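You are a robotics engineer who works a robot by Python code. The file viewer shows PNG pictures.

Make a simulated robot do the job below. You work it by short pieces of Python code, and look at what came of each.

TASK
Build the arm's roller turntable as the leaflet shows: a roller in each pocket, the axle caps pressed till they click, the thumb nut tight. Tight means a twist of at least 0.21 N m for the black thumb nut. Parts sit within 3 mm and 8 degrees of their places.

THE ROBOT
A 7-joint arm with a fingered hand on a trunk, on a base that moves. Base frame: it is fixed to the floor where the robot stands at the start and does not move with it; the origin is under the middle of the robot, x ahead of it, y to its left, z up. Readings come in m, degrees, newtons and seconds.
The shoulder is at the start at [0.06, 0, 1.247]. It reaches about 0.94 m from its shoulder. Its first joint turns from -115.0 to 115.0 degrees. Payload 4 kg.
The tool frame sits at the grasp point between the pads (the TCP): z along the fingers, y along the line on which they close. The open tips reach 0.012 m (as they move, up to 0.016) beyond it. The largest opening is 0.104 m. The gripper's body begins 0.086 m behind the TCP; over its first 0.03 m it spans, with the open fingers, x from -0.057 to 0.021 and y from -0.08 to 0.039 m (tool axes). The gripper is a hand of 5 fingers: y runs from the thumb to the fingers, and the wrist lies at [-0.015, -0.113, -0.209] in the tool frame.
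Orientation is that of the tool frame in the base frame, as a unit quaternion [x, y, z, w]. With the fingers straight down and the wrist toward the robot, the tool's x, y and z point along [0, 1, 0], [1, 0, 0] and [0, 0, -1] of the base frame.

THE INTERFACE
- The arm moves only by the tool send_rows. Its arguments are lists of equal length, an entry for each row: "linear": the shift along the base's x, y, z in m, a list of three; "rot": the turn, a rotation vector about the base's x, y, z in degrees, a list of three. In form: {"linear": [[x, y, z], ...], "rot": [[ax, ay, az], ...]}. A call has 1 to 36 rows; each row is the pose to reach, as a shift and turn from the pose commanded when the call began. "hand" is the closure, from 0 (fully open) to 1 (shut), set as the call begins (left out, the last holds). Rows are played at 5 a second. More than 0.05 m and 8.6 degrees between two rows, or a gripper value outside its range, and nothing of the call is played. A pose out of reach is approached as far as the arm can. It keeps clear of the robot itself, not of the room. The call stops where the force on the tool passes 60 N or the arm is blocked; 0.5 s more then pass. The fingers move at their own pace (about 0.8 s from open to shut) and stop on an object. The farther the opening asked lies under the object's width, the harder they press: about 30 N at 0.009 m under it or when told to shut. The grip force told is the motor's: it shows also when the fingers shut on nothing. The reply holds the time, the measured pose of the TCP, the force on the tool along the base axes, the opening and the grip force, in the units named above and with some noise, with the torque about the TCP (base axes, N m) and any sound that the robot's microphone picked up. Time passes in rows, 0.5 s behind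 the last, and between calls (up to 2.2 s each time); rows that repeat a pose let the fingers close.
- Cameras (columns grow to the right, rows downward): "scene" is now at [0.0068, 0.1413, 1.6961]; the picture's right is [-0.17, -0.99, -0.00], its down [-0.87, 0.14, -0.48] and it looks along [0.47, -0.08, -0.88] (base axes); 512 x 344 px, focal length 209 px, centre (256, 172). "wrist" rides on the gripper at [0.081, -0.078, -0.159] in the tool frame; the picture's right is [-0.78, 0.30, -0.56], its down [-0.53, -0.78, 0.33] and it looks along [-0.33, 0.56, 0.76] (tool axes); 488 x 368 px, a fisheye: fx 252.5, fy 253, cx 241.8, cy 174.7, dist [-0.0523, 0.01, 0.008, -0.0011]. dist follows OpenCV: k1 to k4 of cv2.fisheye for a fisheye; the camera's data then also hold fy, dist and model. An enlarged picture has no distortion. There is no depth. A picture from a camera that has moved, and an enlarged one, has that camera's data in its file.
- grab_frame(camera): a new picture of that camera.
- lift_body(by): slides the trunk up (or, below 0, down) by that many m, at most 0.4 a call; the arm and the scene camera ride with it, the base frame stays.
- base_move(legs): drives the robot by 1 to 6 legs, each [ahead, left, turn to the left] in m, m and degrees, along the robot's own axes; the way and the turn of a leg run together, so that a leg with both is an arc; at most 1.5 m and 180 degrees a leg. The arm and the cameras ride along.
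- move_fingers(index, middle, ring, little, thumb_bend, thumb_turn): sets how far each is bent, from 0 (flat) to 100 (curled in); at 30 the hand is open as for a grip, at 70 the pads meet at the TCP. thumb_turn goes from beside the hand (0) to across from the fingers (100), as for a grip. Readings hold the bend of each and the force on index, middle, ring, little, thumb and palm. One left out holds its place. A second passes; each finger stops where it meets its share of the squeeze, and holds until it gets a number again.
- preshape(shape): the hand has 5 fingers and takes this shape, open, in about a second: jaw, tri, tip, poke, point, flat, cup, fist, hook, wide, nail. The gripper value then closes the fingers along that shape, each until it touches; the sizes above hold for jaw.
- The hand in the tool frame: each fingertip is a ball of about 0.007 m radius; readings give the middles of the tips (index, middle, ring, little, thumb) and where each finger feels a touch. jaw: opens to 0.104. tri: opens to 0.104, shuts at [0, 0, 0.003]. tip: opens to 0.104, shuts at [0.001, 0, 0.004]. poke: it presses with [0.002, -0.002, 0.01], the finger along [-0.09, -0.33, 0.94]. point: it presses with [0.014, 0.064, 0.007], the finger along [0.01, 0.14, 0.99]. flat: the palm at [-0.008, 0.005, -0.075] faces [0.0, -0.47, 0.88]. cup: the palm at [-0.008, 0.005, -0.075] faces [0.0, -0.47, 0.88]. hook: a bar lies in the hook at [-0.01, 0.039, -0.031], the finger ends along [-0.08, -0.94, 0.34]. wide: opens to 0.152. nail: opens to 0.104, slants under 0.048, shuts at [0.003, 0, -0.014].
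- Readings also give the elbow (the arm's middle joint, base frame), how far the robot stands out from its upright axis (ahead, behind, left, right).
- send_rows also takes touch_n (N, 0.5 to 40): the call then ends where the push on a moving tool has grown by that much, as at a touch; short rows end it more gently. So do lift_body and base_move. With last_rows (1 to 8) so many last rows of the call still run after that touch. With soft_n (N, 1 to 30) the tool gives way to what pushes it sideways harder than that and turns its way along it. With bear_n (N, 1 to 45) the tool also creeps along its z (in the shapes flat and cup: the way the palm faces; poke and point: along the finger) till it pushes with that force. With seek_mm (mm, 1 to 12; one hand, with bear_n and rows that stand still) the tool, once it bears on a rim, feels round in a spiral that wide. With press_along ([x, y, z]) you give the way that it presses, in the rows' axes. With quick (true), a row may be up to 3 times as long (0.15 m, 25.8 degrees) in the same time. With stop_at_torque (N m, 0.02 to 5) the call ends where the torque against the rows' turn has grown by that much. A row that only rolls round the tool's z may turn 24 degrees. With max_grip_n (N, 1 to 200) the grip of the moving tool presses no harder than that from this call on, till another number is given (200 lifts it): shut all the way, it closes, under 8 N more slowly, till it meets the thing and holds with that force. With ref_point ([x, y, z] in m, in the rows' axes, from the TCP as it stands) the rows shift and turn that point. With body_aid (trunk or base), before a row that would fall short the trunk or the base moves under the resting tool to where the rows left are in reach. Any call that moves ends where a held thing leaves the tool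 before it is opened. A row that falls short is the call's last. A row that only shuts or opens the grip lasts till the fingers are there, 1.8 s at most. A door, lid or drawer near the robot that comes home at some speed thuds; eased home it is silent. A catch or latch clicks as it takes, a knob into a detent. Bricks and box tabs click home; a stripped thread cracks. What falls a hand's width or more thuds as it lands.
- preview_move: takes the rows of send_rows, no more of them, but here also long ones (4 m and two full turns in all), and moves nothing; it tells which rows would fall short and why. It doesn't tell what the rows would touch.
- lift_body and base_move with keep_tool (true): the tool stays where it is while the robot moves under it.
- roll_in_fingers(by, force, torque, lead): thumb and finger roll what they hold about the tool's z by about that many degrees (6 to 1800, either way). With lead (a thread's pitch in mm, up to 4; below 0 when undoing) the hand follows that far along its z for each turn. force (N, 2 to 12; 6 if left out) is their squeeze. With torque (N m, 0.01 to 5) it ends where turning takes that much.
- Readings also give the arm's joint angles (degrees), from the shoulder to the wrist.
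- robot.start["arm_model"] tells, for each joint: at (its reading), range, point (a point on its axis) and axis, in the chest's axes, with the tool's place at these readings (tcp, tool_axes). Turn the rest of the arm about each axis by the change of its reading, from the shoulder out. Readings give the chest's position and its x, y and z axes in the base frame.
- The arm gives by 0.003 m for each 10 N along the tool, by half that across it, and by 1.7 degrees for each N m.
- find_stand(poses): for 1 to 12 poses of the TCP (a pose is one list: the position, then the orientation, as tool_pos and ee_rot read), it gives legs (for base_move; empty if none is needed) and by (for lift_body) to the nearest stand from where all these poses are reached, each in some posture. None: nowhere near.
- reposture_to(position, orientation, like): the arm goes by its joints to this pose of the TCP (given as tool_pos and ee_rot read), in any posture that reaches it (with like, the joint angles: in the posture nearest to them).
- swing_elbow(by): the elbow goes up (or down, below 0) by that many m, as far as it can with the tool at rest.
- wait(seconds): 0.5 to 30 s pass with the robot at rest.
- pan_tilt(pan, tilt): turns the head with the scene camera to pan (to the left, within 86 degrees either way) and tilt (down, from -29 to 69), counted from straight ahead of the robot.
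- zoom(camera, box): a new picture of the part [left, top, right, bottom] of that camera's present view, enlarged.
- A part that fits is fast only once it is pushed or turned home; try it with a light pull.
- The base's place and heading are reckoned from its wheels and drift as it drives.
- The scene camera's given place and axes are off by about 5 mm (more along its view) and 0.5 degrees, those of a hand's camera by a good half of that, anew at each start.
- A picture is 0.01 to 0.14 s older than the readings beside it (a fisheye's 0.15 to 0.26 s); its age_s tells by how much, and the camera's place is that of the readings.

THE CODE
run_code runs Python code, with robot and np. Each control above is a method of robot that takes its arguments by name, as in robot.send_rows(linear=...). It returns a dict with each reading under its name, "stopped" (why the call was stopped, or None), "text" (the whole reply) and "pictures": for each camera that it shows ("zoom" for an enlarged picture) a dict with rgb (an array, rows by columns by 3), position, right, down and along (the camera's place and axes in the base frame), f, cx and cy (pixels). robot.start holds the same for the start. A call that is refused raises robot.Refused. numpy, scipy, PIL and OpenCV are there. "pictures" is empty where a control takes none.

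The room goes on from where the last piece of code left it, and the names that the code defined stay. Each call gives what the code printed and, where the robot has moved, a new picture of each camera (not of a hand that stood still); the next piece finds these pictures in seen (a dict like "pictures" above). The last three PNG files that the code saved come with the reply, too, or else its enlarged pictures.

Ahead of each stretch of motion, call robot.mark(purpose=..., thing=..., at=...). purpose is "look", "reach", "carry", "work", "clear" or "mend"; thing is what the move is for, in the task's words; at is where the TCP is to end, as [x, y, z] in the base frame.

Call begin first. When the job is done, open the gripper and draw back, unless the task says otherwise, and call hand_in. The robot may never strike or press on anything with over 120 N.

Request:
begin()

```text
The code runs in /workdir/runs/start0.
time_s: 0.0
tool_pos: [0.3523, -0.2949, 1.1615]
ee_rot: [0.707, 0.707, 0.0, 0.0]
ft_force: [0.1, -0.8, 0.2]
moment: [-0.01, 0.02, -0.01]
gripper_width: 0.1034
gripper_force: 0.0
shape: jaw
bend: [30.0, 30.0, 30.0, 30.0, 30.0, 97.0]
finger forces: [0.0, 0.0, 0.0, 0.1, 0.1, 0.1]
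fingertips: [[0.006, 0.0582, 0.0036], [-0.0119, 0.0592, 0.0039], [-0.0287, 0.06, 0.0005], [-0.0427, 0.0566, -0.0195], [-0.0001, -0.0592, 0.0014]]
joint angles: [81.3, 14.6, 24.1, 114.5, 42.0, 39.4, -89.2]
elbow: [0.0728, -0.0873, 1.5812]
trunk travel left (down, up): [-0.827, 0.163]
robot x, y, heading: [0.0024, 0.0007, 0.1]
stands out: [0.429, 0.276, 0.276, 0.357]
chest position: [0.0002, -0.0009, 1.2464]
chest axes: [[1.0, 0.0, -0.0005], [0.0, 1.0, 0.0003], [0.0005, -0.0003, 1.0]]
head pan, tilt: [-9.5, 61.3]
at 0 s; pictures: scene, wrist
```

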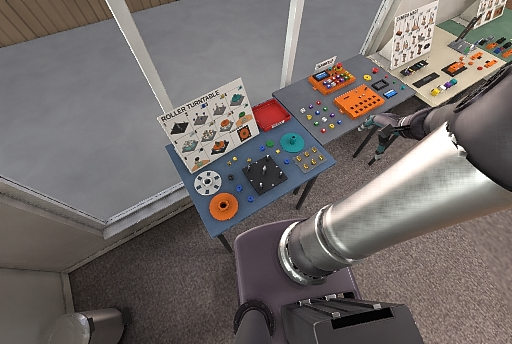

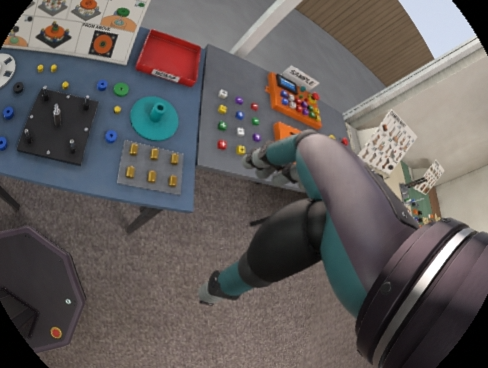

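```python
from PIL import Image
import cv2, os
def save(img, name):
    Image.fromarray(np.asarray(img).astype(np.uint8)).save(name)
print(robot.start.keys())
for k,v in robot.start['pictures'].items():
    print(k, {a:b for a,b in v.items() if a!='rgb'})
z1=robot.zoom(camera='scene', box=[155,70,265,180])
save(z1['pictures']['zoom']['rgb'],'z1.png')
print(z1['pictures']['zoom']['rgb'].shape, z1['text'])
z2=robot.zoom(camera='scene', box=[180,120,340,240])
save(z2['pictures']['zoom']['rgb'],'z2.png')
z3=robot.zoom(camera='wrist', box=[0,0,210,210])
save(z3['pictures']['zoom']['rgb'],'z3.png')
print(robot.start['arm_model'])
```

```text
dict_keys(['stopped', 'text', 'time_s', 'tool_pos', 'ee_rot', 'ft_force', 'moment', 'gripper_width', 'gripper_force', 'shape', 'bend', 'finger forces', 'fingertips', 'joint angles', 'elbow', 'trunk travel left (down, up)', 'robot x, y, heading', 'stands out', 'chest position', 'chest axes', 'head pan, tilt', 'pictures', 'arm_model'])
scene {'position': array([0.0068, 0.1413, 1.6961]), 'right': array([-1.651e-01, -9.863e-01, -2.000e-04]), 'down': array([-0.8654,  0.145 , -0.4797]), 'along': array([ 0.4731, -0.079 , -0.8775]), 'f': 208.8, 'cx': 256.0, 'cy': 172.0, 'age_s': 0.097}
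wrist {'position': array([ 0.2741, -0.2136,  1.3209]), 'right': array([ 0.2961, -0.7773,  0.5551]), 'down': array([-0.7773, -0.5339, -0.3329]), 'along': array([ 0.5552, -0.3329, -0.7622]), 'f': 252.5, 'cx': 241.8, 'cy': 174.7, 'fy': 253.0, 'dist': array([-0.0523,  0.01  ,  0.008 , -0.0011]), 'model': 'fisheye', 'age_s': 0.212}
(344, 512, 3) 3.13 times; it has an f, cx and cy of its own
{'at': [81.3, 14.64, 24.08, 114.54, 42.03, 39.38, -89.15], 'range': [[-112.0, 112.0], [-18.0, 155.0], [-147.0, 147.0], [2.0, 152.0], [-164.0, 164.0], [-115.0, 115.0], [-172.0, 172.0]], 'point': [[0.0594, 0.0003, -0.0999], [0.0594, 0.0004, 0.0001], [0.0633, -0.0258, 0.1017], [0.0726, -0.087, 0.3388], [0.1255, -0.158, 0.2703], [0.2381, -0.3091, 0.1249], [0.2802, -0.3091, 0.069]], 'axis': [[0.0005, -0.0003, -1.0], [0.9885, 0.1513, 0.0005], [0.0377, -0.2495, 0.9676], [0.8427, 0.5284, 0.1034], [0.4729, -0.6346, -0.6113], [0.7982, 0.0148, 0.6021], [0.6022, -0.0003, -0.7983]], 'slides': [False, False, False, False, False, False, False], 'tcp': [0.3517, -0.2941, -0.0843], 'tool_axes': [[0.0001, 1.0, -0.0003], [1.0, -0.0001, 0.0005], [0.0005, -0.0003, -1.0]]}
at 0 s; pictures: z1.png, z2.png, z3.png
```

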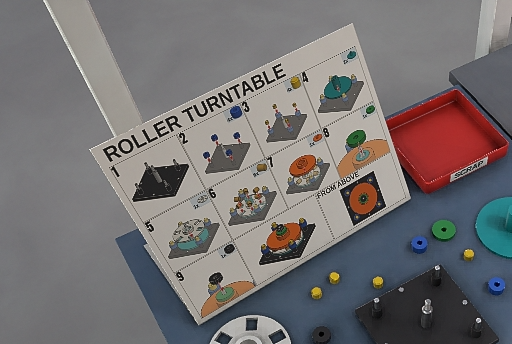

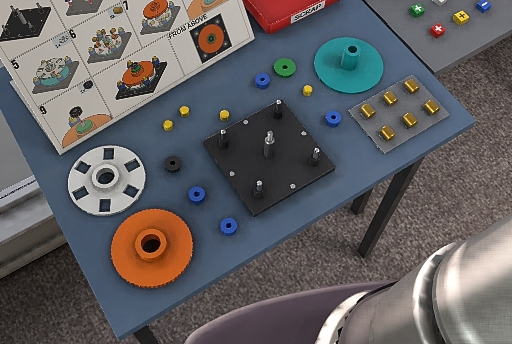

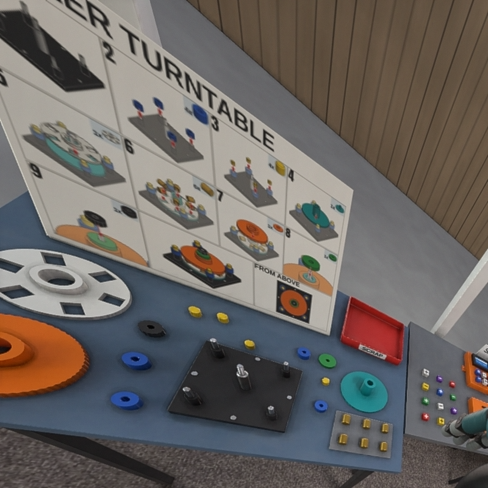

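```python
def zs(cam, box, name, up=2):
    r=robot.zoom(camera=cam, box=box)
    p=r['pictures']['zoom']
    im=p['rgb']
    if up!=1: im=cv2.resize(im,None,fx=up,fy=up,interpolation=cv2.INTER_CUBIC)
    save(im,name)
    return p
p=zs('scene',[160,100,230,147],'z1.png')
p=zs('scene',[195,80,265,127],'z2.png')
p=zs('scene',[178,122,262,178],'z3.png')
```

```text
at 0 s; pictures: z1.png, z2.png, z3.png
```

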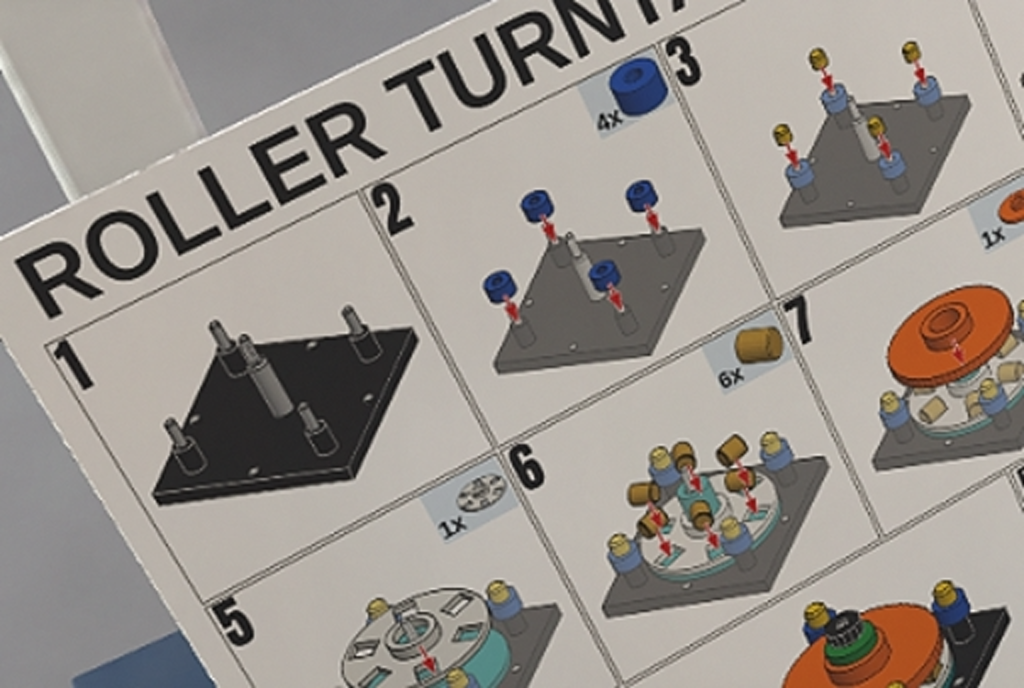

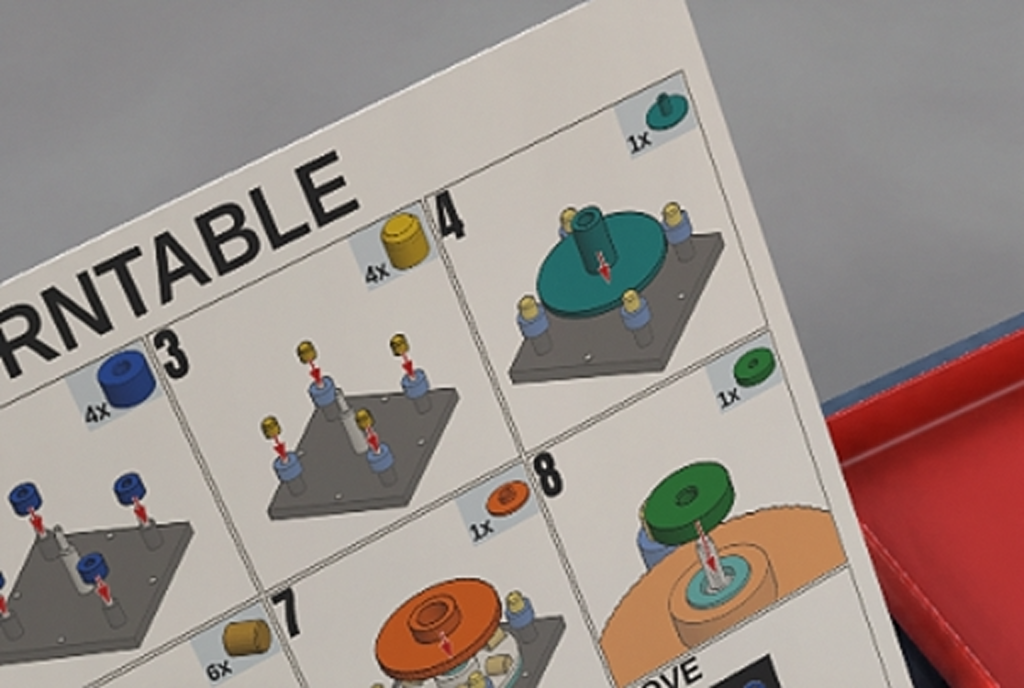

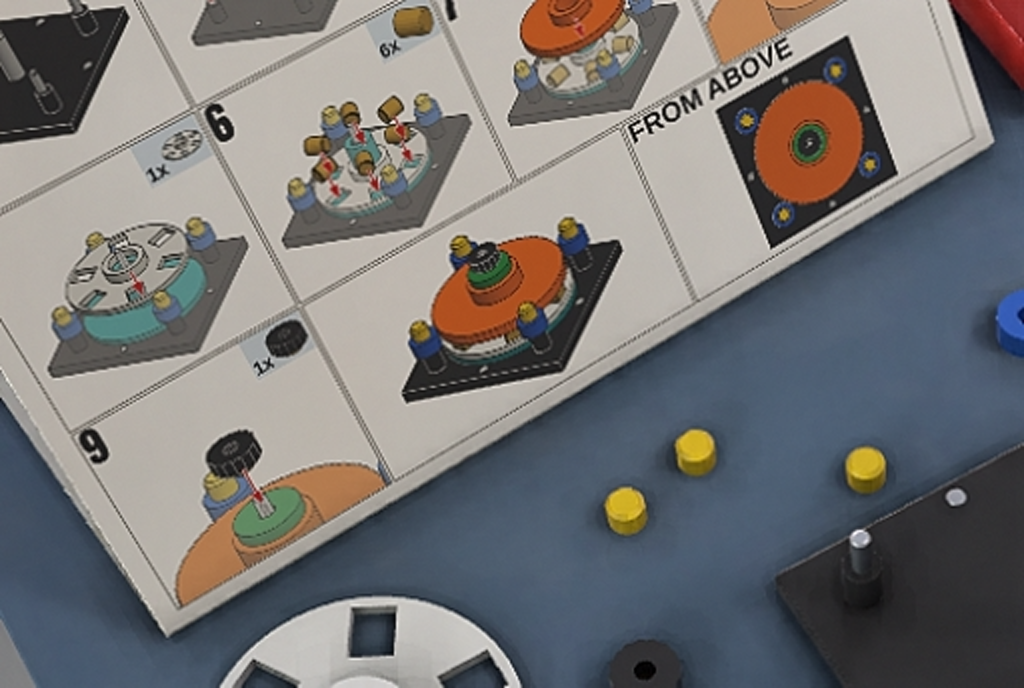

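```python
pa=zs('scene',[185,160,270,230],'z1.png')
pb=zs('scene',[225,140,310,210],'z2.png')
pc=zs('scene',[255,120,340,190],'z3.png')
for p in (pa,pb,pc): print({a:b for a,b in p.items() if a!='rgb'}, p['rgb'].shape)
```

```text
{'position': array([0.0068, 0.1413, 1.6961]), 'right': array([-1.651e-01, -9.863e-01, -2.000e-04]), 'down': array([-0.8654,  0.145 , -0.4797]), 'along': array([ 0.4731, -0.079 , -0.8775]), 'f': 1025.9, 'cx': 396.1, 'cy': 59.0, 'age_s': 0.097} (344, 512, 3)
{'position': array([0.0068, 0.1413, 1.6961]), 'right': array([-1.651e-01, -9.863e-01, -2.000e-04]), 'down': array([-0.8654,  0.145 , -0.4797]), 'along': array([ 0.4731, -0.079 , -0.8775]), 'f': 1025.9, 'cx': 199.5, 'cy': 157.3, 'age_s': 0.097} (344, 512, 3)
{'position': array([0.0068, 0.1413, 1.6961]), 'right': array([-1.651e-01, -9.863e-01, -2.000e-04]), 'down': array([-0.8654,  0.145 , -0.4797]), 'along': array([ 0.4731, -0.079 , -0.8775]), 'f': 1025.9, 'cx': 52.1, 'cy': 255.5, 'age_s': 0.097} (344, 512, 3)
at 0 s; pictures: z1.png, z2.png, z3.png
```

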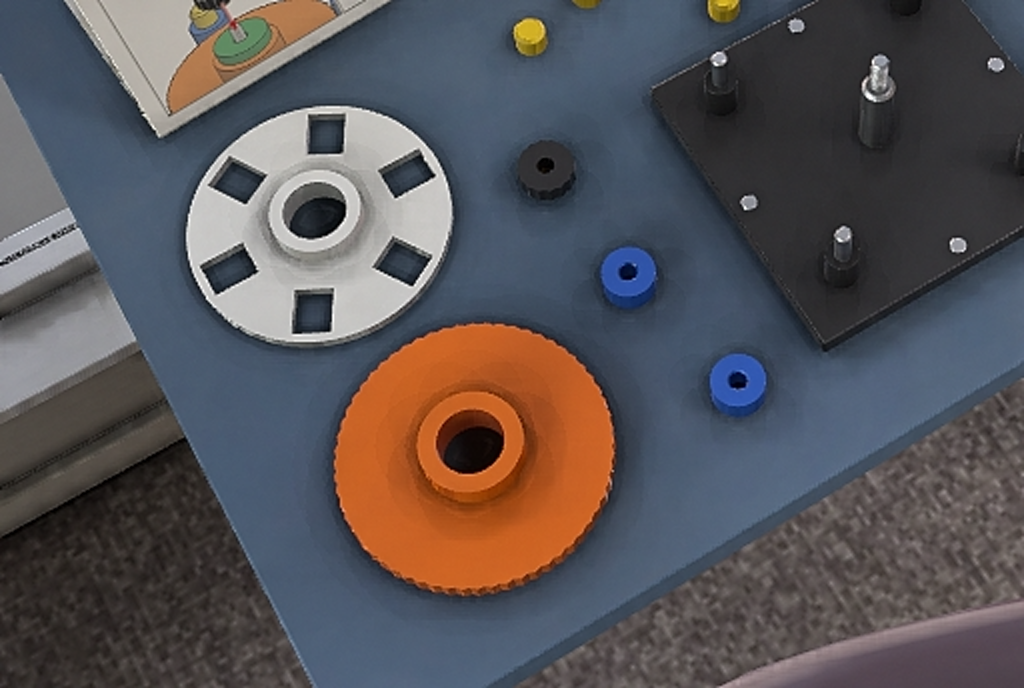

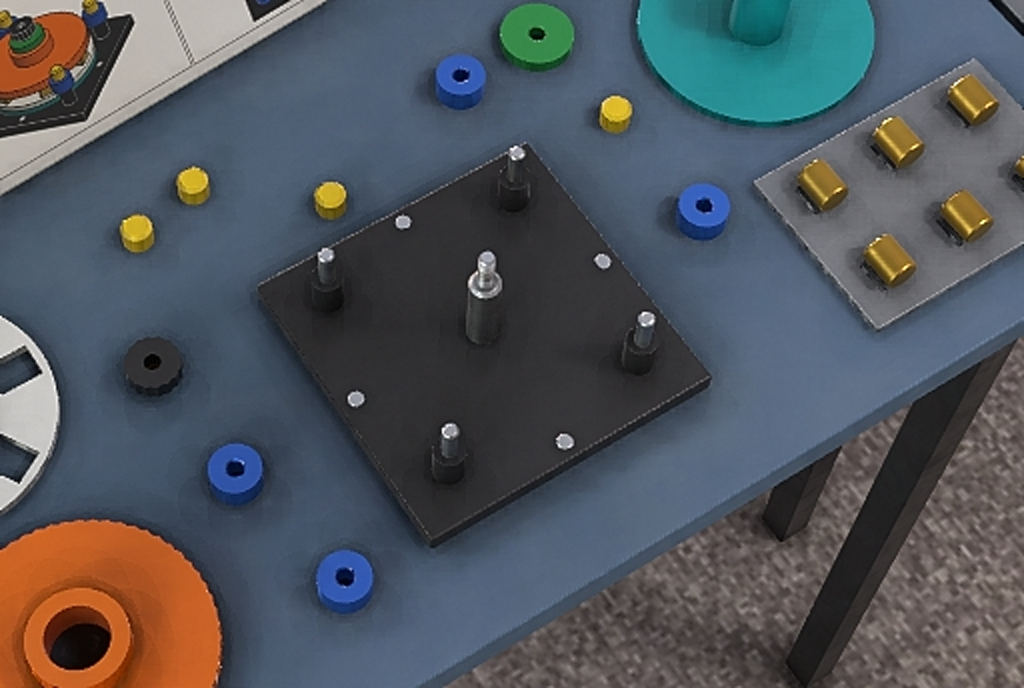

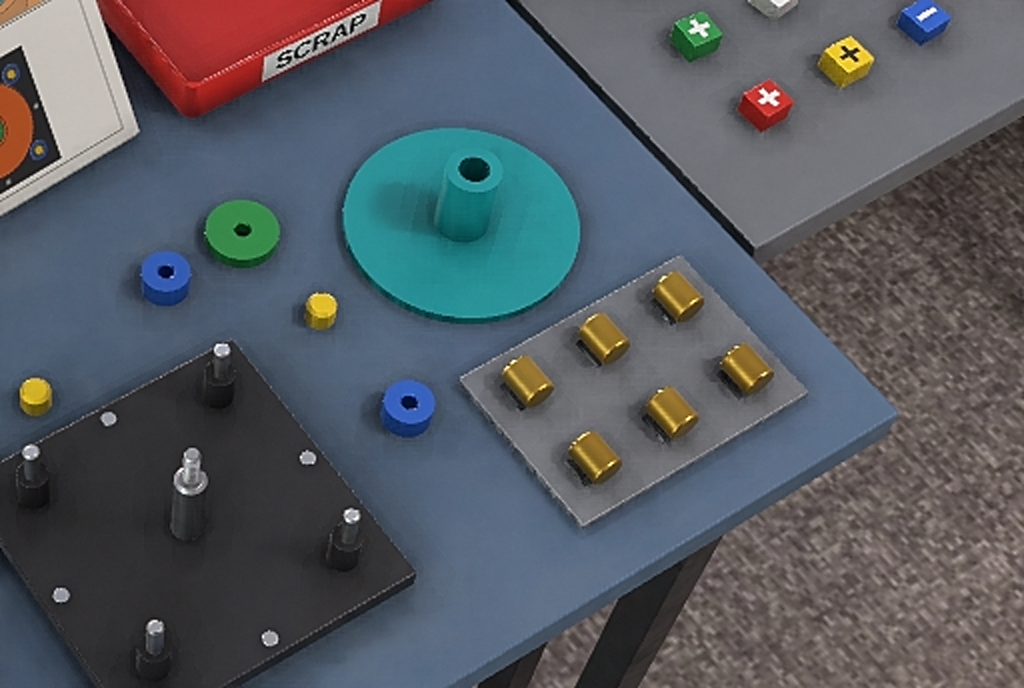

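```python
wa=zs('wrist',[5,75,115,175],'z1.png')
wb=zs('wrist',[95,85,200,195],'z2.png')
wc=zs('wrist',[0,45,130,125],'z3.png')
for p in (wa,wb,wc): print({a:b for a,b in p.items() if a!='rgb'}, p['rgb'].shape)
```

```text
{'position': array([ 0.2741, -0.2136,  1.3209]), 'right': array([ 0.2961, -0.7773,  0.5551]), 'down': array([-0.7773, -0.5339, -0.3329]), 'along': array([ 0.5552, -0.3329, -0.7622]), 'f': 455.5, 'cx': 741.8, 'cy': 399.4, 'age_s': 0.212} (488, 488, 3)
{'position': array([ 0.2741, -0.2136,  1.3209]), 'right': array([ 0.2961, -0.7773,  0.5551]), 'down': array([-0.7773, -0.5339, -0.3329]), 'along': array([ 0.5552, -0.3329, -0.7622]), 'f': 894.1, 'cx': 637.9, 'cy': 397.0, 'age_s': 0.212} (488, 488, 3)
{'position': array([ 0.2741, -0.2136,  1.3209]), 'right': array([ 0.2961, -0.7773,  0.5551]), 'down': array([-0.7773, -0.5339, -0.3329]), 'along': array([ 0.5552, -0.3329, -0.7622]), 'f': 253.2, 'cx': 542.6, 'cy': 542.6, 'age_s': 0.212} (488, 488, 3)
at 0 s; pictures: z1.png, z2.png, z3.png
```

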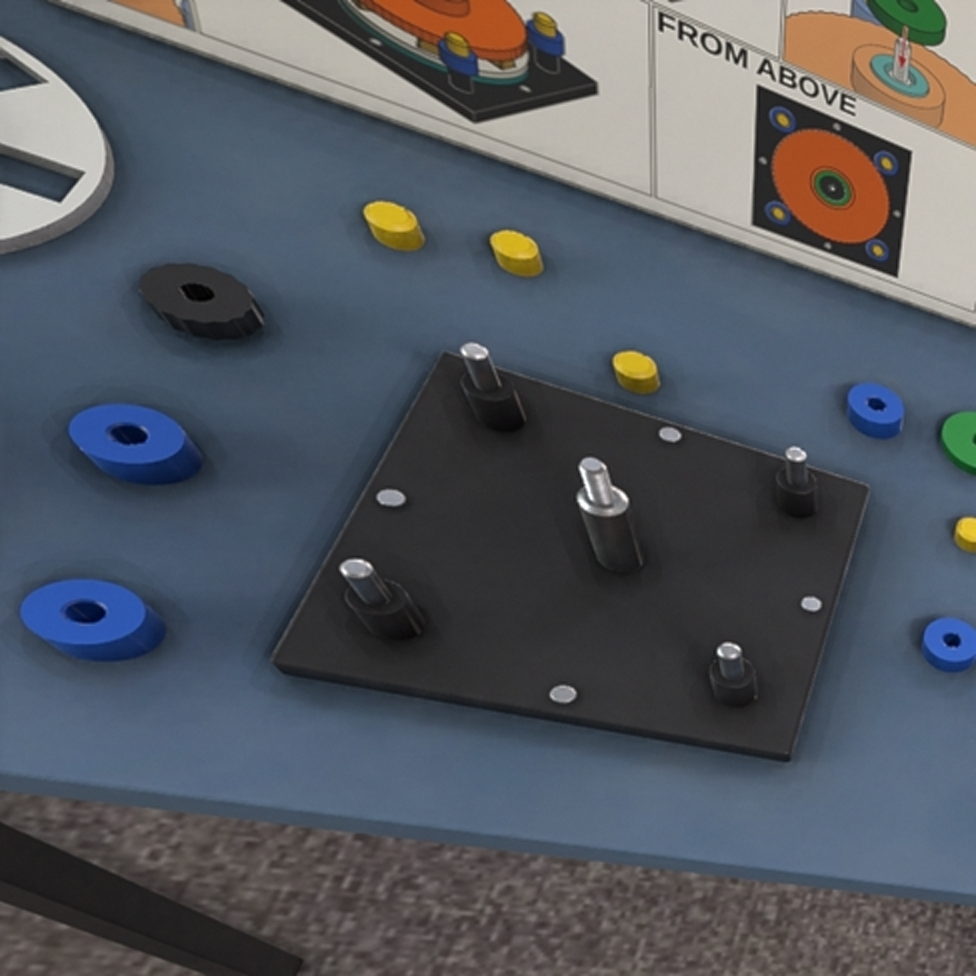

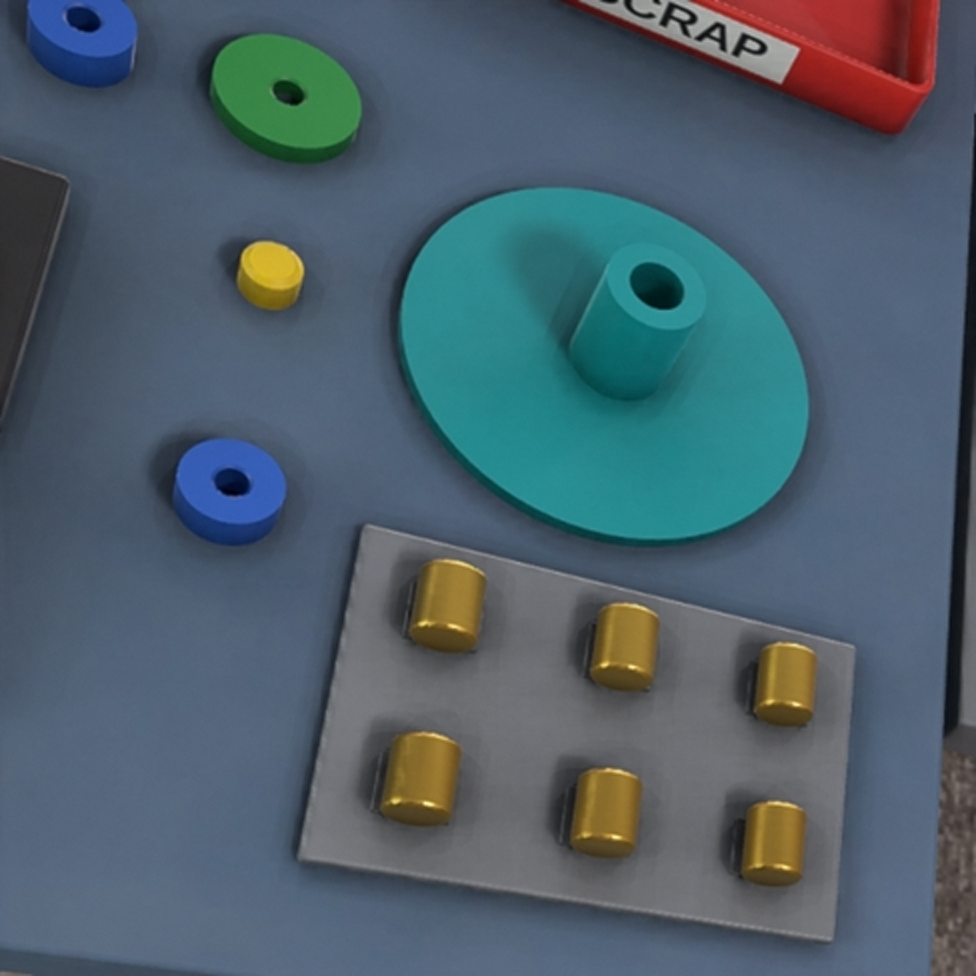

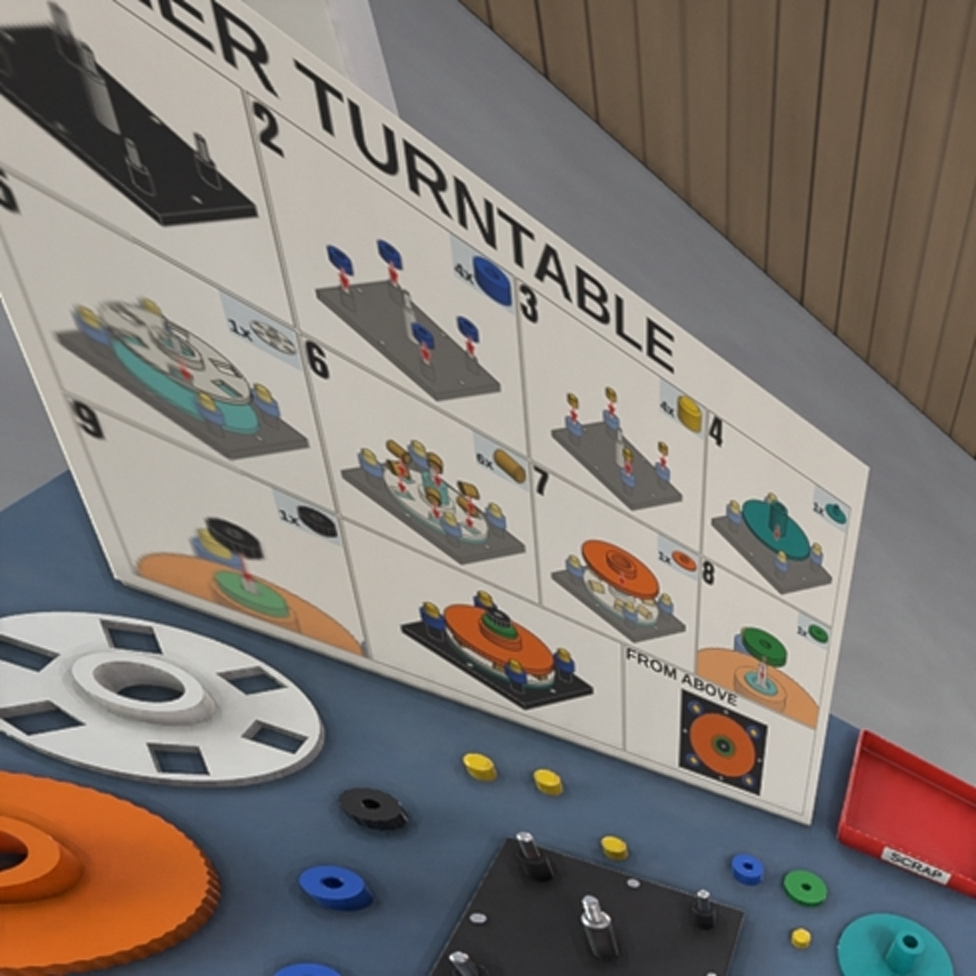

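```python
from scipy.spatial.transform import Rotation as Rot
np.set_printoptions(precision=4, suppress=True, linewidth=150)
def ray(p,u,v,up=1):
    u=u/up; v=v/up
    if p.get('model')=='fisheye':
        K=np.array([[p['f'],0,p['cx']],[0,p['fy'],p['cy']],[0,0,1.]])
        xy=cv2.fisheye.undistortPoints(np.array([[[u,v]]],float),K,np.array(p['dist'],float))[0,0]
        x,y=xy
    else:
        x=(u-p['cx'])/p['f']; y=(v-p['cy'])/p.get('fy',p['f'])
    d=np.array(p['along'])+x*np.array(p['right'])+y*np.array(p['down'])
    return np.array(p['position'],float), d/np.linalg.norm(d)
def proj(p,X,up=1):
    X=np.atleast_2d(X)-np.array(p['position'])
    x=X@np.array(p['right']); y=X@np.array(p['down']); z=X@np.array(p['along'])
    if p.get('model')=='fisheye':
        r=np.hypot(x,y); th=np.arctan2(r,z); k=p['dist']
        td=th*(1+k[0]*th**2+k[1]*th**4+k[2]*th**6+k[3]*th**8)
        return np.c_[p['cx']+p['f']*td*x/r, p['cy']+p['fy']*td*y/r]*up
    return np.c_[p['cx']+p['f']*x/z, p['cy']+p.get('fy',p['f'])*y/z]*up
def tri(*rays):
    A=np.zeros((3,3)); b=np.zeros(3)
    for o,d in rays:
        M=np.eye(3)-np.outer(d,d); A+=M; b+=M@o
    X=np.linalg.solve(A,b)
    e=[np.linalg.norm((np.eye(3)-np.outer(d,d))@(X-o)) for o,d in rays]
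    return X,np.array(e)
def onz(r,z):
    o,d=r; return o+d*(z-o[2])/d[2]
P={
 'postFL':((pb,326,256),(wa,474,351)),
 'postFR':((pb,517,153),(wa,796,454)),
 'postNL':((pb,450,431),(wa,356,568)),
 'postNR':((pb,646,319),(wa,729,651)),
 'centre':((pb,487,259),(wa,592,465)),
 'centre_sh':((pb,485,284),(wa,603,500)),
 'scrF':((pb,403,222),(wa,670,434)),
 'scrL':((pb,356,399),(wa,391,497)),
 'scrN':((pb,565,441),(wa,563,693)),
 'scrR':((pb,602,261),(wa,811,604)),
 'cFL':((pb,258,288),(wa,445,352)),
 'cFR':((pb,526,142),(wa,869,485)),
 'cNL':((pb,432,541),(wa,272,660)),
 'cNR':((pb,711,378),(wa,791,756)),
 'blue1':((pb,235,468),(wa,128,434)),
 'blue2':((pb,345,576),(wa,86,611)),
 'blue3':((pb,461,75),(wa,876,403)),
 'blue4':((pb,704,205),(wa,952,640)),
 'blue4b':((pc,409,402),(wb,232,482)),
 'nut':((pb,152,362),(wa,197,292)),
 'y1':((pb,137,228),(wa,389,216)),
 'y2':((pb,193,180),(wa,514,245)),
 'y3':((pb,330,194),(wa,634,365)),
 'y4':((pc,321,305),(wb,271,265)),
 'green':((pc,242,230),(wb,288,92)),
 'tealtop':((pc,474,169),(wb,657,286)),
 'trayFL':((pc,460,379),(wb,366,524)),
 'trayFR':((pc,681,256),(wb,855,645)),
 'trayNL':((pc,584,524),(wb,298,859)),
 'trayNR':((pc,807,390),(wb,833,940)),
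 'r1':((pc,527,381),(wb,447,605)),
 'r2':((pc,603,338),(wb,624,646)),
 'r3':((pc,678,296),(wb,786,684)),
 'r4':((pc,594,457),(wb,421,778)),
 'r5':((pc,671,412),(wb,606,812)),
 'r6':((pc,746,368),(wb,775,843)),
 'whitetop':((pa,315,210),(wc,139,681)),
}
T={}
for k,(a,b) in P.items():
    X,e=tri(ray(*a,up=2),ray(*b,up=2)); T[k]=X
    print(k,X,e)
```

```text
postFL [0.5078 0.0943 0.8456] [0.0044 0.0044]
postFR [ 0.5524 -0.0084  0.8429] [0.0045 0.0045]
postNL [0.4057 0.0522 0.8438] [0.0032 0.0032]
postNR [ 0.4505 -0.0508  0.8393] [0.0032 0.0032]
centre [0.4789 0.022  0.8707] [0.0042 0.0042]
centre_sh [0.4792 0.022  0.8459] [0.0039 0.0039]
scrF [0.5467 0.0501 0.8021] [0.0045 0.0045]
scrL [0.45   0.0898 0.8029] [0.0039 0.0039]
scrN [ 0.4116 -0.0061  0.7998] [0.003 0.003]
scrR [ 0.5091 -0.0459  0.7974] [0.0038 0.0038]
cFL [0.5215 0.1283 0.8011] [0.0048 0.0048]
cFR [ 0.5877 -0.0224  0.7972] [0.0049 0.0049]
cNL [0.3716 0.0662 0.7994] [0.0033 0.0033]
cNR [ 0.4377 -0.0861  0.79  ] [0.003 0.003]
blue1 [0.4217 0.1524 0.8052] [0.0034 0.0034]
blue2 [0.3587 0.1093 0.8041] [0.0029 0.0029]
blue3 [0.6321 0.0041 0.8031] [0.0054 0.0054]
blue4 [ 0.5343 -0.1053  0.7956] [0.004 0.004]
blue4b [ 0.5343 -0.1052  0.7954] [0.0041 0.0041]
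nut [0.4846 0.1851 0.8073] [0.0041 0.0041]
y1 [0.5642 0.1841 0.8049] [0.0048 0.0048]
y2 [0.5889 0.1526 0.8037] [0.0047 0.0047]
y3 [0.5697 0.0842 0.8015] [0.0044 0.0044]
y4 [ 0.6011 -0.0737  0.7964] [0.0048 0.0048]
green [ 0.6579 -0.0428  0.795 ] [0.0055 0.0055]
tealtop [ 0.6484 -0.1638  0.8344] [0.0054 0.0054]
trayFL [ 0.5496 -0.1375  0.7862] [0.0046 0.0046]
trayFR [ 0.6125 -0.2796  0.7787] [0.0055 0.0055]
trayNL [ 0.4538 -0.1781  0.7836] [0.0023 0.0023]
trayNR [ 0.522  -0.3244  0.7656] [0.0027 0.0027]
r1 [ 0.5379 -0.1694  0.7929] [0.004 0.004]
r2 [ 0.5592 -0.2172  0.7901] [0.0042 0.0042]
r3 [ 0.5809 -0.2659  0.7868] [0.0044 0.0044]
r4 [ 0.4889 -0.1919  0.7894] [0.0033 0.0033]
r5 [ 0.5103 -0.2402  0.786 ] [0.0034 0.0034]
r6 [ 0.5333 -0.2899  0.7804] [0.0035 0.0035]
whitetop [0.4761 0.2964 0.8124] [0.0041 0.0041]
at 0 s; pictures: none, as the robot has not moved
```

```python
import pickle, copy
def frame(cam):
    r=robot.grab_frame(camera=cam); return r['pictures'][cam], r
def zoom_at(cam, X, base=None, half=None, size=None):
    # zoom around 3D point(s) X ; base = full picture w/ camera data
    if base is None: base,_=frame(cam)
    uv=proj(base,X)
    c=(uv.min(0)+uv.max(0))/2
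    W,H=base['rgb'].shape[1],base['rgb'].shape[0]
    if cam=='scene':
        hw,hh=(42.7,28.7) if half is None else (half,half*344/512)
    else:
        hw=hh=40 if half is None else half
    c[0]=np.clip(c[0],hw,W-hw); c[1]=np.clip(c[1],hh,H-hh)
    box=[float(c[0]-hw),float(c[1]-hh),float(c[0]+hw),float(c[1]+hh)]
    r=robot.zoom(camera=cam,box=box)
    return r['pictures']['zoom']
bs,rs=frame('scene'); bw,rw=frame('wrist')
print(rs['text']); print(rs.keys())
print({a:b for a,b in bs.items() if a!='rgb'})
print({a:b for a,b in bw.items() if a!='rgb'})
T['orange']=onz(ray(pa,470,441,2),0.815); T['white']=T['whitetop']
S0={}; W0={}
for k in ['centre_sh','scrF','scrN','blue1','blue3','blue4','y1','tealtop','r2','r5','orange','white']:
    S0[k]=zoom_at('scene',T[k],bs)
    print(k,S0[k]['f'],S0[k]['position'])
for k in ['centre_sh','postFL','postFR','postNL','postNR','blue1','blue2','blue3','blue4','y1','tealtop','r2','r5']:
    W0[k]=zoom_at('wrist',T[k],bw)
    print(k,W0[k]['f'],W0[k]['position'])
save(cv2.resize(S0['centre_sh']['rgb'],None,fx=2,fy=2,interpolation=cv2.INTER_CUBIC),'z1.png')
save(cv2.resize(W0['centre_sh']['rgb'],None,fx=2,fy=2,interpolation=cv2.INTER_CUBIC),'z2.png')
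save(cv2.resize(S0['white']['rgb'],None,fx=2,fy=2,interpolation=cv2.INTER_CUBIC),'z3.png')
```

```text
taken
dict_keys(['stopped', 'text', 'taken', 'pictures'])
{'position': array([0.0068, 0.1413, 1.6961]), 'right': array([-0.1651, -0.9863, -0.0002]), 'down': array([-0.8654,  0.145 , -0.4797]), 'along': array([ 0.4731, -0.079 , -0.8775]), 'f': 208.8, 'cx': 256.0, 'cy': 172.0, 'age_s': 0.097}
{'position': array([ 0.2741, -0.2136,  1.3209]), 'right': array([ 0.2961, -0.7773,  0.5551]), 'down': array([-0.7773, -0.5339, -0.3329]), 'along': array([ 0.5552, -0.3329, -0.7622]), 'f': 252.5, 'cx': 241.8, 'cy': 174.7, 'fy': 253.0, 'dist': array([-0.0523,  0.01  ,  0.008 , -0.0011]), 'model': 'fisheye', 'age_s': 0.212}
centre_sh 1251.1 [0.0068 0.1413 1.6961]
scrF 1251.1 [0.0068 0.1413 1.6961]
scrN 1251.1 [0.0068 0.1413 1.6961]
blue1 1251.1 [0.0068 0.1413 1.6961]
blue3 1251.1 [0.0068 0.1413 1.6961]
blue4 1251.1 [0.0068 0.1413 1.6961]
y1 1251.1 [0.0068 0.1413 1.6961]
tealtop 1251.1 [0.0068 0.1413 1.6961]
r2 1251.1 [0.0068 0.1413 1.6961]
r5 1251.1 [0.0068 0.1413 1.6961]
orange 1251.1 [0.0068 0.1413 1.6961]
white 1251.1 [0.0068 0.1413 1.6961]
centre_sh 605.6 [ 0.2741 -0.2136  1.3209]
postFL 482.6 [ 0.2741 -0.2136  1.3209]
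postFR 746.1 [ 0.2741 -0.2136  1.3209]
postNL 552.0 [ 0.2741 -0.2136  1.3209]
postNR 763.0 [ 0.2741 -0.2136  1.3209]
blue1 514.2 [ 0.2741 -0.2136  1.3209]
blue2 573.6 [ 0.2741 -0.2136  1.3209]
blue3 798.4 [ 0.2741 -0.2136  1.3209]
blue4 992.6 [ 0.2741 -0.2136  1.3209]
y1 268.0 [ 0.2741 -0.2136  1.3209]
tealtop 1193.0 [ 0.2741 -0.2136  1.3209]
r2 1267.8 [ 0.2741 -0.2136  1.3209]
r5 1276.6 [ 0.2741 -0.2136  1.3209]
at 0 s; pictures: z1.png, z2.png, z3.png
```

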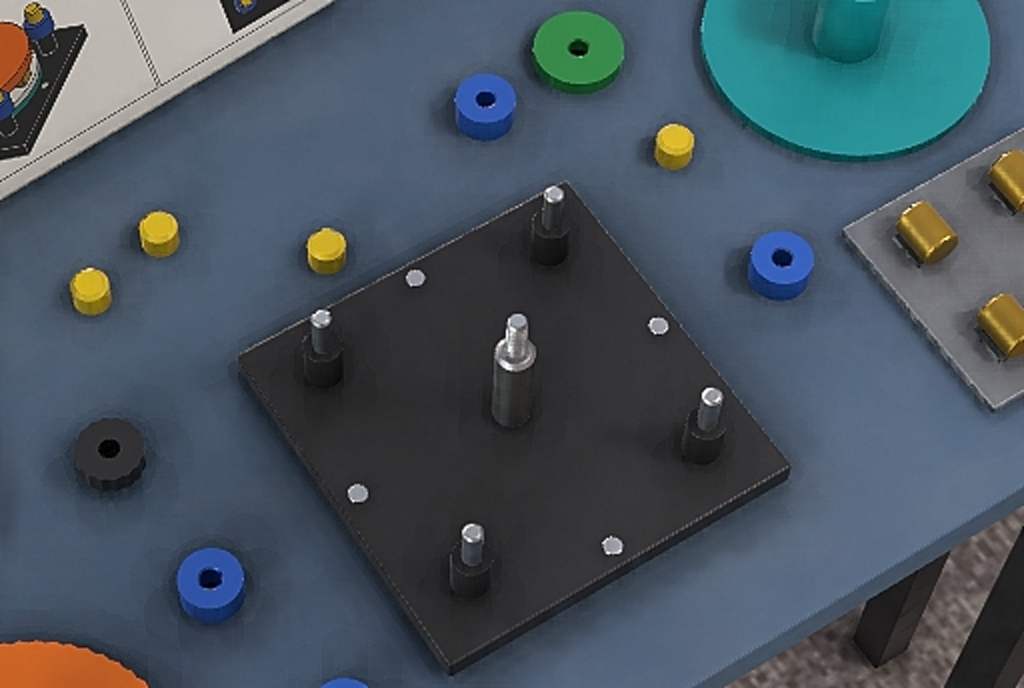

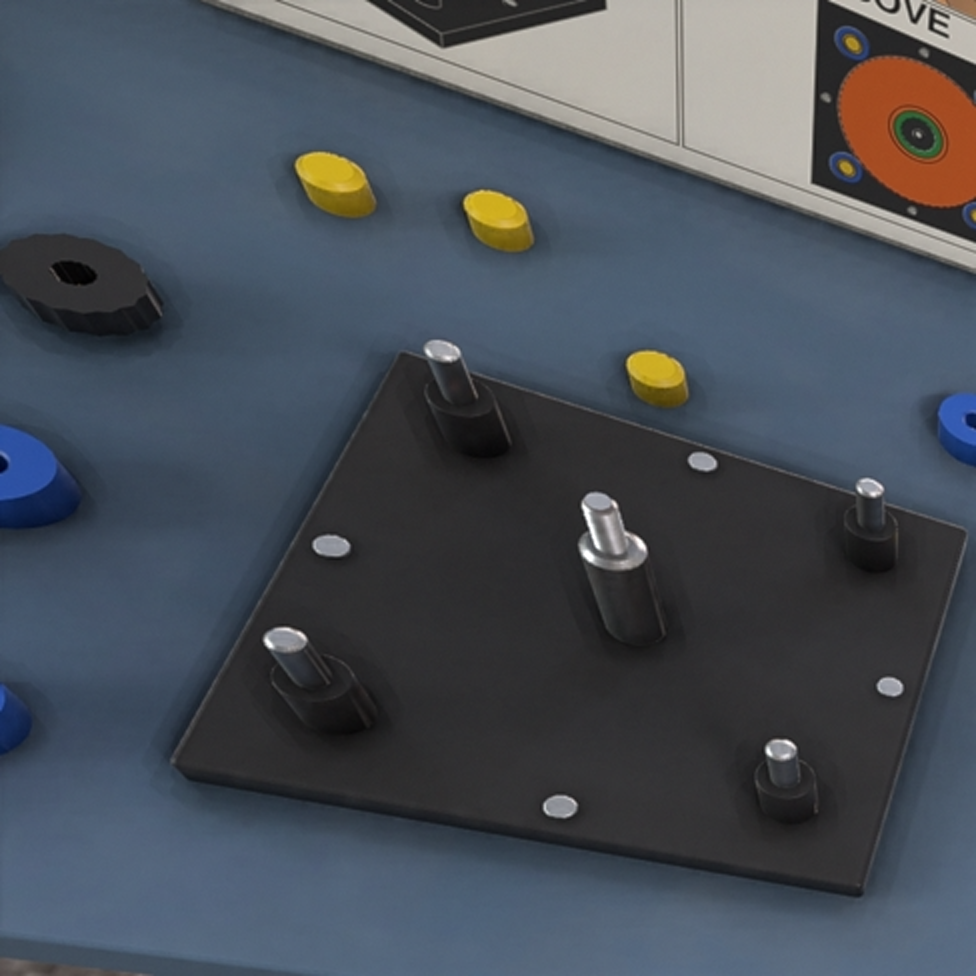

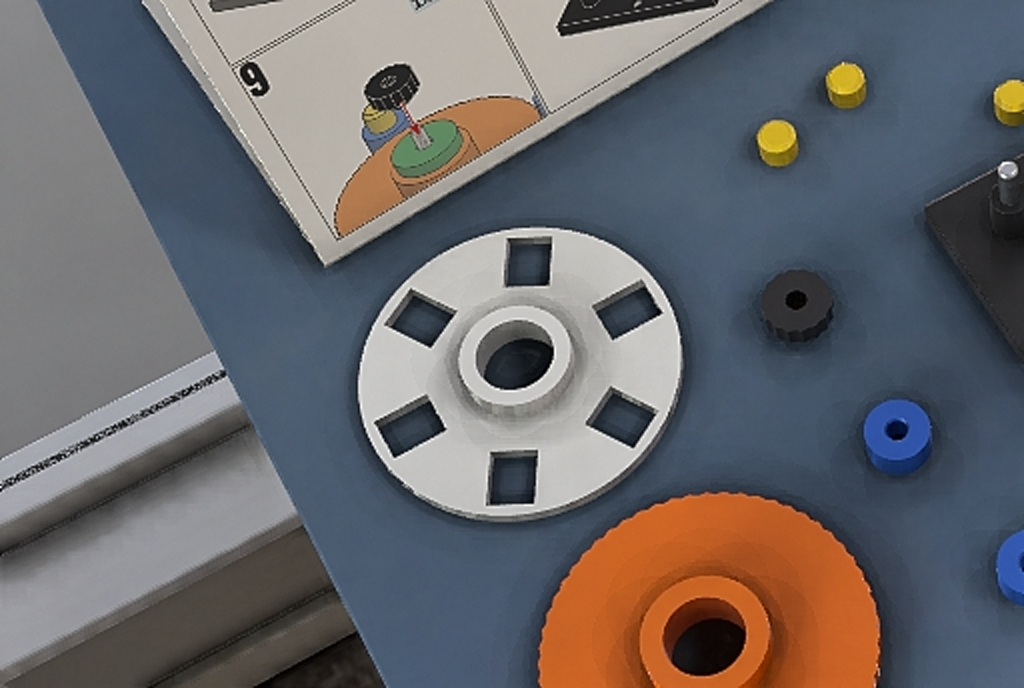

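```python
from scipy.optimize import least_squares
def corr(p, e):
    # e: 6-vector mount error in camera axes (t, rotvec)
    R=np.c_[p['right'],p['down'],p['along']]
    U,_,Vt=np.linalg.svd(R); R=U@Vt
    q=dict(p); q['position']=np.array(p['position'])+R@e[:3]
    R2=R@Rot.from_rotvec(e[3:]).as_matrix()
    q['right'],q['down'],q['along']=R2[:,0],R2[:,1],R2[:,2]
    return q
OBS=[] # (cam, viewid, pic, u, v, name, sigma_px)
def meta(p): return {a:b for a,b in p.items() if a!='rgb'}
for k,(a,b) in P.items():
    if k in ('whitetop',): continue
    kk='blue4' if k=='blue4b' else k
    s=1.5 if k[0]=='r' or k.startswith('tray') else 0.7
    OBS.append(('scene',0,meta(a[0]),a[1]/2,a[2]/2,kk,s))
    OBS.append(('wrist',0,meta(b[0]),b[1]/2,b[2]/2,kk,s))
def plate_pts(g):
    cx,cy,zp,th,rp,hp,rs,hw,hc,hs=g
    c=np.array([cx,cy,zp]); ex=np.array([np.cos(th),np.sin(th),0]); ey=np.array([-np.sin(th),np.cos(th),0]); ez=np.array([0,0,1.])
    D={}
    for n,(a,b) in {'FL':(1,1),'FR':(1,-1),'NL':(-1,1),'NR':(-1,-1)}.items():
        D['post'+n]=c+rp*(a*ex+b*ey)+hp*ez
        D['c'+n]=c+hw*(a*ex+b*ey)
    for n,(a,b) in {'F':(1,0),'L':(0,1),'N':(-1,0),'R':(0,-1)}.items():
        D['scr'+n]=c+rs*(a*ex+b*ey)+0.0005*ez
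    D['centre']=c+hc*ez; D['centre_sh']=c+hs*ez
    return D
G=np.array([0.479,0.022,0.8,np.radians(22.5),0.0555,0.044,0.073,0.082,0.071,0.046])
E={'scene':np.zeros(6),'wrist':np.zeros(6)}
groups=[['blue1','blue2','blue3','blue4'],['y1','y2','y3','y4'],['r1','r2','r3','r4','r5','r6'],['trayFL','trayFR','trayNL','trayNR']]
def BA(OBS, extra=None, verbose=True, sv=(0.0003,0.0008)):
    global G,E
    pn=plate_pts(G).keys()
    free=sorted({o[5] for o in OBS}-set(pn))
    views=sorted({(o[0],o[1]) for o in OBS})
    x0=np.r_[E['scene'],E['wrist'],G,np.concatenate([T[k] for k in free]) if free else [],np.zeros(6*len(views))]
    def unpack(x):
        e={'scene':x[:6],'wrist':x[6:12]}; g=x[12:22]; D=plate_pts(g)
        for i,k in enumerate(free): D[k]=x[22+3*i:25+3*i]
        o=22+3*len(free); V={v:x[o+6*i:o+6*i+6] for i,v in enumerate(views)}
        return e,g,D,V
    def f(x):
        e,g,D,V=unpack(x); r=[]
        cache={}
        for cam,vid,p,u,v,k,s in OBS:
            key=id(p)
            if key not in cache: cache[key]=corr(p,e[cam]+V[(cam,vid)])
            r+=list((proj(cache[key],D[k])[0]-[u,v])/s)
        r+=list(e['scene']/np.array([.004,.004,.007,.007,.007,.007]))+list(e['wrist']/np.array([.0025,.0025,.004,.004,.004,.004]))
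        for v in views: r+=list(V[v]/np.array([sv[0]]*3+[sv[1]]*3))
        for gr in groups:
            zz=np.array([D[k][2] for k in gr if k in D])
            if len(zz): r+=list((zz-zz.mean())/0.0002)
        if extra: r+=list(extra(e,g,D))
        return np.array(r)
    s=least_squares(f,x0,x_scale=0.001,loss='soft_l1')
    e,g,D,V=unpack(s.x); E=e; G=g; T.update(D)
    C=np.linalg.pinv(s.jac.T@s.jac); sd=np.sqrt(np.diag(C))
    if verbose:
        print('cost',s.cost,'n',len(s.fun))
        for c,sl in (('scene',slice(0,6)),('wrist',slice(6,12))): print(c,e[c][:3]*1000,np.degrees(e[c][3:]),'sd',sd[sl][:3]*1000,np.degrees(sd[sl][3:]))
        print('G',g,np.degrees(g[3]),'\nsd',sd[12:22]*1000)
    return s,D,V
s,D,V=BA(OBS)
for k in D: print(k,D[k])
print(s.fun[:2*len(OBS)].reshape(-1,2).round(1).T)
```

```text
cost 13.237611341526978 n 186
scene [ 1.8202 -3.3165 -5.8663] [ 0.2564  0.1658 -0.0071] sd [4.0421 4.0063 7.8891] [0.2154 0.2207 0.2057]
wrist [-1.4614  0.3123  0.6042] [-0.0605 -0.0337 -0.0533] sd [2.9307 2.3877 4.0238] [0.1857 0.16   0.1898]
G [0.4758 0.0169 0.8131 0.3947 0.055  0.0427 0.0727 0.0807 0.0695 0.0455] 22.613034096532324 
sd [5.195  3.8603 9.557  3.9665 0.8801 0.9431 1.1817 1.2894 1.4869 1.1979]
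postFL [0.5055 0.0889 0.8558]
cFL [0.5193 0.1224 0.8131]
postFR [ 0.5478 -0.0128  0.8558]
cFR [ 0.5813 -0.0266  0.8131]
postNL [0.4038 0.0465 0.8558]
cNL [0.3703 0.0603 0.8131]
postNR [ 0.4462 -0.0551  0.8558]
cNR [ 0.4323 -0.0886  0.8131]
scrF [0.5429 0.0448 0.8136]
scrL [0.4478 0.084  0.8136]
scrN [ 0.4087 -0.0111  0.8136]
scrR [ 0.5038 -0.0502  0.8136]
centre [0.4758 0.0169 0.8826]
centre_sh [0.4758 0.0169 0.8586]
blue1 [0.4204 0.1463 0.8154]
blue2 [0.358  0.1032 0.8153]
blue3 [ 0.6271 -0.0003  0.8154]
blue4 [ 0.5268 -0.1081  0.8153]
green [ 0.6512 -0.0467  0.8095]
nut [0.483  0.1789 0.8167]
r1 [ 0.5283 -0.1702  0.8166]
r2 [ 0.5474 -0.2158  0.8166]
r3 [ 0.5664 -0.262   0.8166]
r4 [ 0.4793 -0.1916  0.8166]
r5 [ 0.4983 -0.2373  0.8166]
r6 [ 0.5175 -0.2833  0.8166]
tealtop [ 0.6391 -0.1652  0.8517]
trayFL [ 0.5408 -0.1394  0.8084]
trayFR [ 0.5974 -0.2753  0.8084]
trayNL [ 0.4461 -0.1785  0.8084]
trayNR [ 0.5037 -0.3142  0.8084]
y1 [0.5621 0.1785 0.8136]
y2 [0.5859 0.1468 0.8136]
y3 [0.5658 0.0785 0.8136]
y4 [ 0.5935 -0.0772  0.8136]
[[-0.2  0.2 -0.2  0.   0.3  0.   0.4  0.   0.   0.1  0.  -0.  -0.1  0.5 -0.1  0.7 -0.1  0.5  0.3  0.5 -0.3 -0.4 -0.  -0.7 -0.1 -1.1 -0.3 -1.9  0.1
   0.1  0.1 -0.1 -0.4  0.1  0.1 -0.1  0.2  0.  -0.  -0.  -0.4  0.1  0.1  0.1  0.3  0.1  0.3 -0.  -0.  -0.   0.   0.1  0.  -0.1 -0.2 -0.1  0.   0.1
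   0.3 -0.   0.   0.  -0.1  0.  -0.1  0.1  0.1 -0.1 -0.   0.   0.  -0. ]
 [-0.3  0.1  0.2 -0.1  0.1  0.1  0.  -0.3 -0.4  0.3  0.1 -0.1  0.6  1.   0.4  1.5  1.   1.2  0.6  0.3 -2.1 -1.  -0.2 -0.4 -1.3  0.1 -1.6 -2.1  0.3
  -0.2 -0.1 -0.  -0.1  0.4  0.3 -0.2 -0.1 -0.1 -0.1  0.1  0.   0.3  0.2 -0.2  0.3 -0.5  0.2 -0.2 -0.1  0.   0.2 -0.1 -0.4  0.1 -0.5  0.3  0.5 -0.2
   0.1 -0.2  0.  -0.   0.   0.   0.   0.  -0.1 -0.  -0.   0.  -0.   0. ]]
at 0 s; pictures: none, as the robot has not moved
```

```python
def cs(p): return corr(p,E['scene'])
def cw(p): return corr(p,E['wrist'])
zt=0.803
print('leaflet bottom', onz(ray(cs(S0['white']),326,267,2),zt))
pl=z1['pictures']['zoom']
print('leaflet BR', onz(ray(cs(pl),411,199),zt), 'BL', onz(ray(cs(pl),199,325),zt))
print('TR',tri(ray(cs(pl),354,24),ray(cw(wc),869,467,2)))
print('BR',tri(ray(cs(pl),411,199),ray(cw(wc),810,824,2)))
R0=Rot.from_matrix(np.array([[0,1,0],[1,0,0],[0,0,-1.]]).T)
def Ryaw(y): return Rot.from_euler('z',y,degrees=True)*R0
cur=np.array(robot.start['tool_pos']); Rc=Rot.from_quat(robot.start['ee_rot'])
for name,X,yaw in [('b4',[.527,-.108,.82],0),('b4',[.527,-.108,.82],22),('b2',[.358,.103,.82],0),('b2',[.358,.103,.82],22),('y2',[.586,.147,.82],22),('white',[.476,.29,.82],22),('orange',[.34,.24,.82],22),('r6',[.517,-.283,.82],-67),('r6',[.517,-.283,.82],112),('c',[.476,.017,.83],-67),('c',[.476,.017,.83],-110),('c',[.476,.017,.83],80)]:
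    r=robot.preview_move(linear=[list(np.array(X)-cur)],rot=[[0,0,yaw]])
    print(name,yaw,r['text'])
```

```text
leaflet bottom [0.537  0.3671 0.803 ]
leaflet BR [ 0.7302 -0.0045  0.803 ] BL [0.5378 0.3666 0.803 ]
TR (array([0.8573, 0.0633, 1.0669]), array([0.0004, 0.0004]))
BR (array([ 0.7275, -0.0039,  0.8076]), array([0.0008, 0.0008]))
b4 0 every row is in reach
fingertips at the last pose, as now bent (base frame): [[0.585, -0.102, 0.818], [0.586, -0.119, 0.817], [0.586, -0.136, 0.821], [0.584, -0.151, 0.84], [0.468, -0.108, 0.819]]
b4 22 every row is in reach
fingertips at the last pose, as now bent (base frame): [[0.578, -0.08, 0.818], [0.586, -0.096, 0.817], [0.592, -0.111, 0.821], [0.596, -0.126, 0.84], [0.472, -0.13, 0.819]]
b2 0 every row is in reach
fingertips at the last pose, as now bent (base frame): [[0.416, 0.109, 0.818], [0.417, 0.092, 0.817], [0.417, 0.075, 0.821], [0.415, 0.06, 0.84], [0.299, 0.103, 0.819]]
b2 22 every row is in reach
fingertips at the last pose, as now bent (base frame): [[0.409, 0.131, 0.818], [0.417, 0.115, 0.817], [0.423, 0.1, 0.821], [0.427, 0.085, 0.84], [0.303, 0.081, 0.819]]
y2 22 every row is in reach
fingertips at the last pose, as now bent (base frame): [[0.637, 0.175, 0.818], [0.645, 0.159, 0.817], [0.651, 0.144, 0.821], [0.655, 0.129, 0.84], [0.531, 0.125, 0.819]]
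white 22 every row is in reach
fingertips at the last pose, as now bent (base frame): [[0.527, 0.318, 0.818], [0.535, 0.302, 0.817], [0.541, 0.287, 0.821], [0.545, 0.272, 0.84], [0.421, 0.268, 0.819]]
orange 22 every row is in reach
fingertips at the last pose, as now bent (base frame): [[0.391, 0.268, 0.818], [0.399, 0.252, 0.817], [0.405, 0.237, 0.821], [0.409, 0.222, 0.84], [0.285, 0.218, 0.819]]
r6 -67 every row is in reach
fingertips at the last pose, as now bent (base frame): [[0.545, -0.334, 0.818], [0.53, -0.341, 0.817], [0.514, -0.348, 0.821], [0.5, -0.352, 0.84], [0.494, -0.228, 0.819]]
r6 112 every row is in reach
fingertips at the last pose, as now bent (base frame): [[0.49, -0.231, 0.818], [0.505, -0.224, 0.817], [0.521, -0.217, 0.821], [0.535, -0.214, 0.84], [0.539, -0.337, 0.819]]
c -67 every row is in reach
fingertips at the last pose, as now bent (base frame): [[0.504, -0.034, 0.828], [0.489, -0.041, 0.827], [0.473, -0.048, 0.831], [0.459, -0.052, 0.85], [0.453, 0.072, 0.829]]
c -110 every row is in reach
fingertips at the last pose, as now bent (base frame): [[0.462, -0.039, 0.828], [0.445, -0.034, 0.827], [0.429, -0.028, 0.831], [0.416, -0.021, 0.85], [0.496, 0.073, 0.829]]
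c 80 every row is in reach
fingertips at the last pose, as now bent (base frame): [[0.48, 0.076, 0.828], [0.497, 0.074, 0.827], [0.514, 0.071, 0.831], [0.528, 0.066, 0.85], [0.466, -0.041, 0.829]]
at 0 s; pictures: scene, wrist
```

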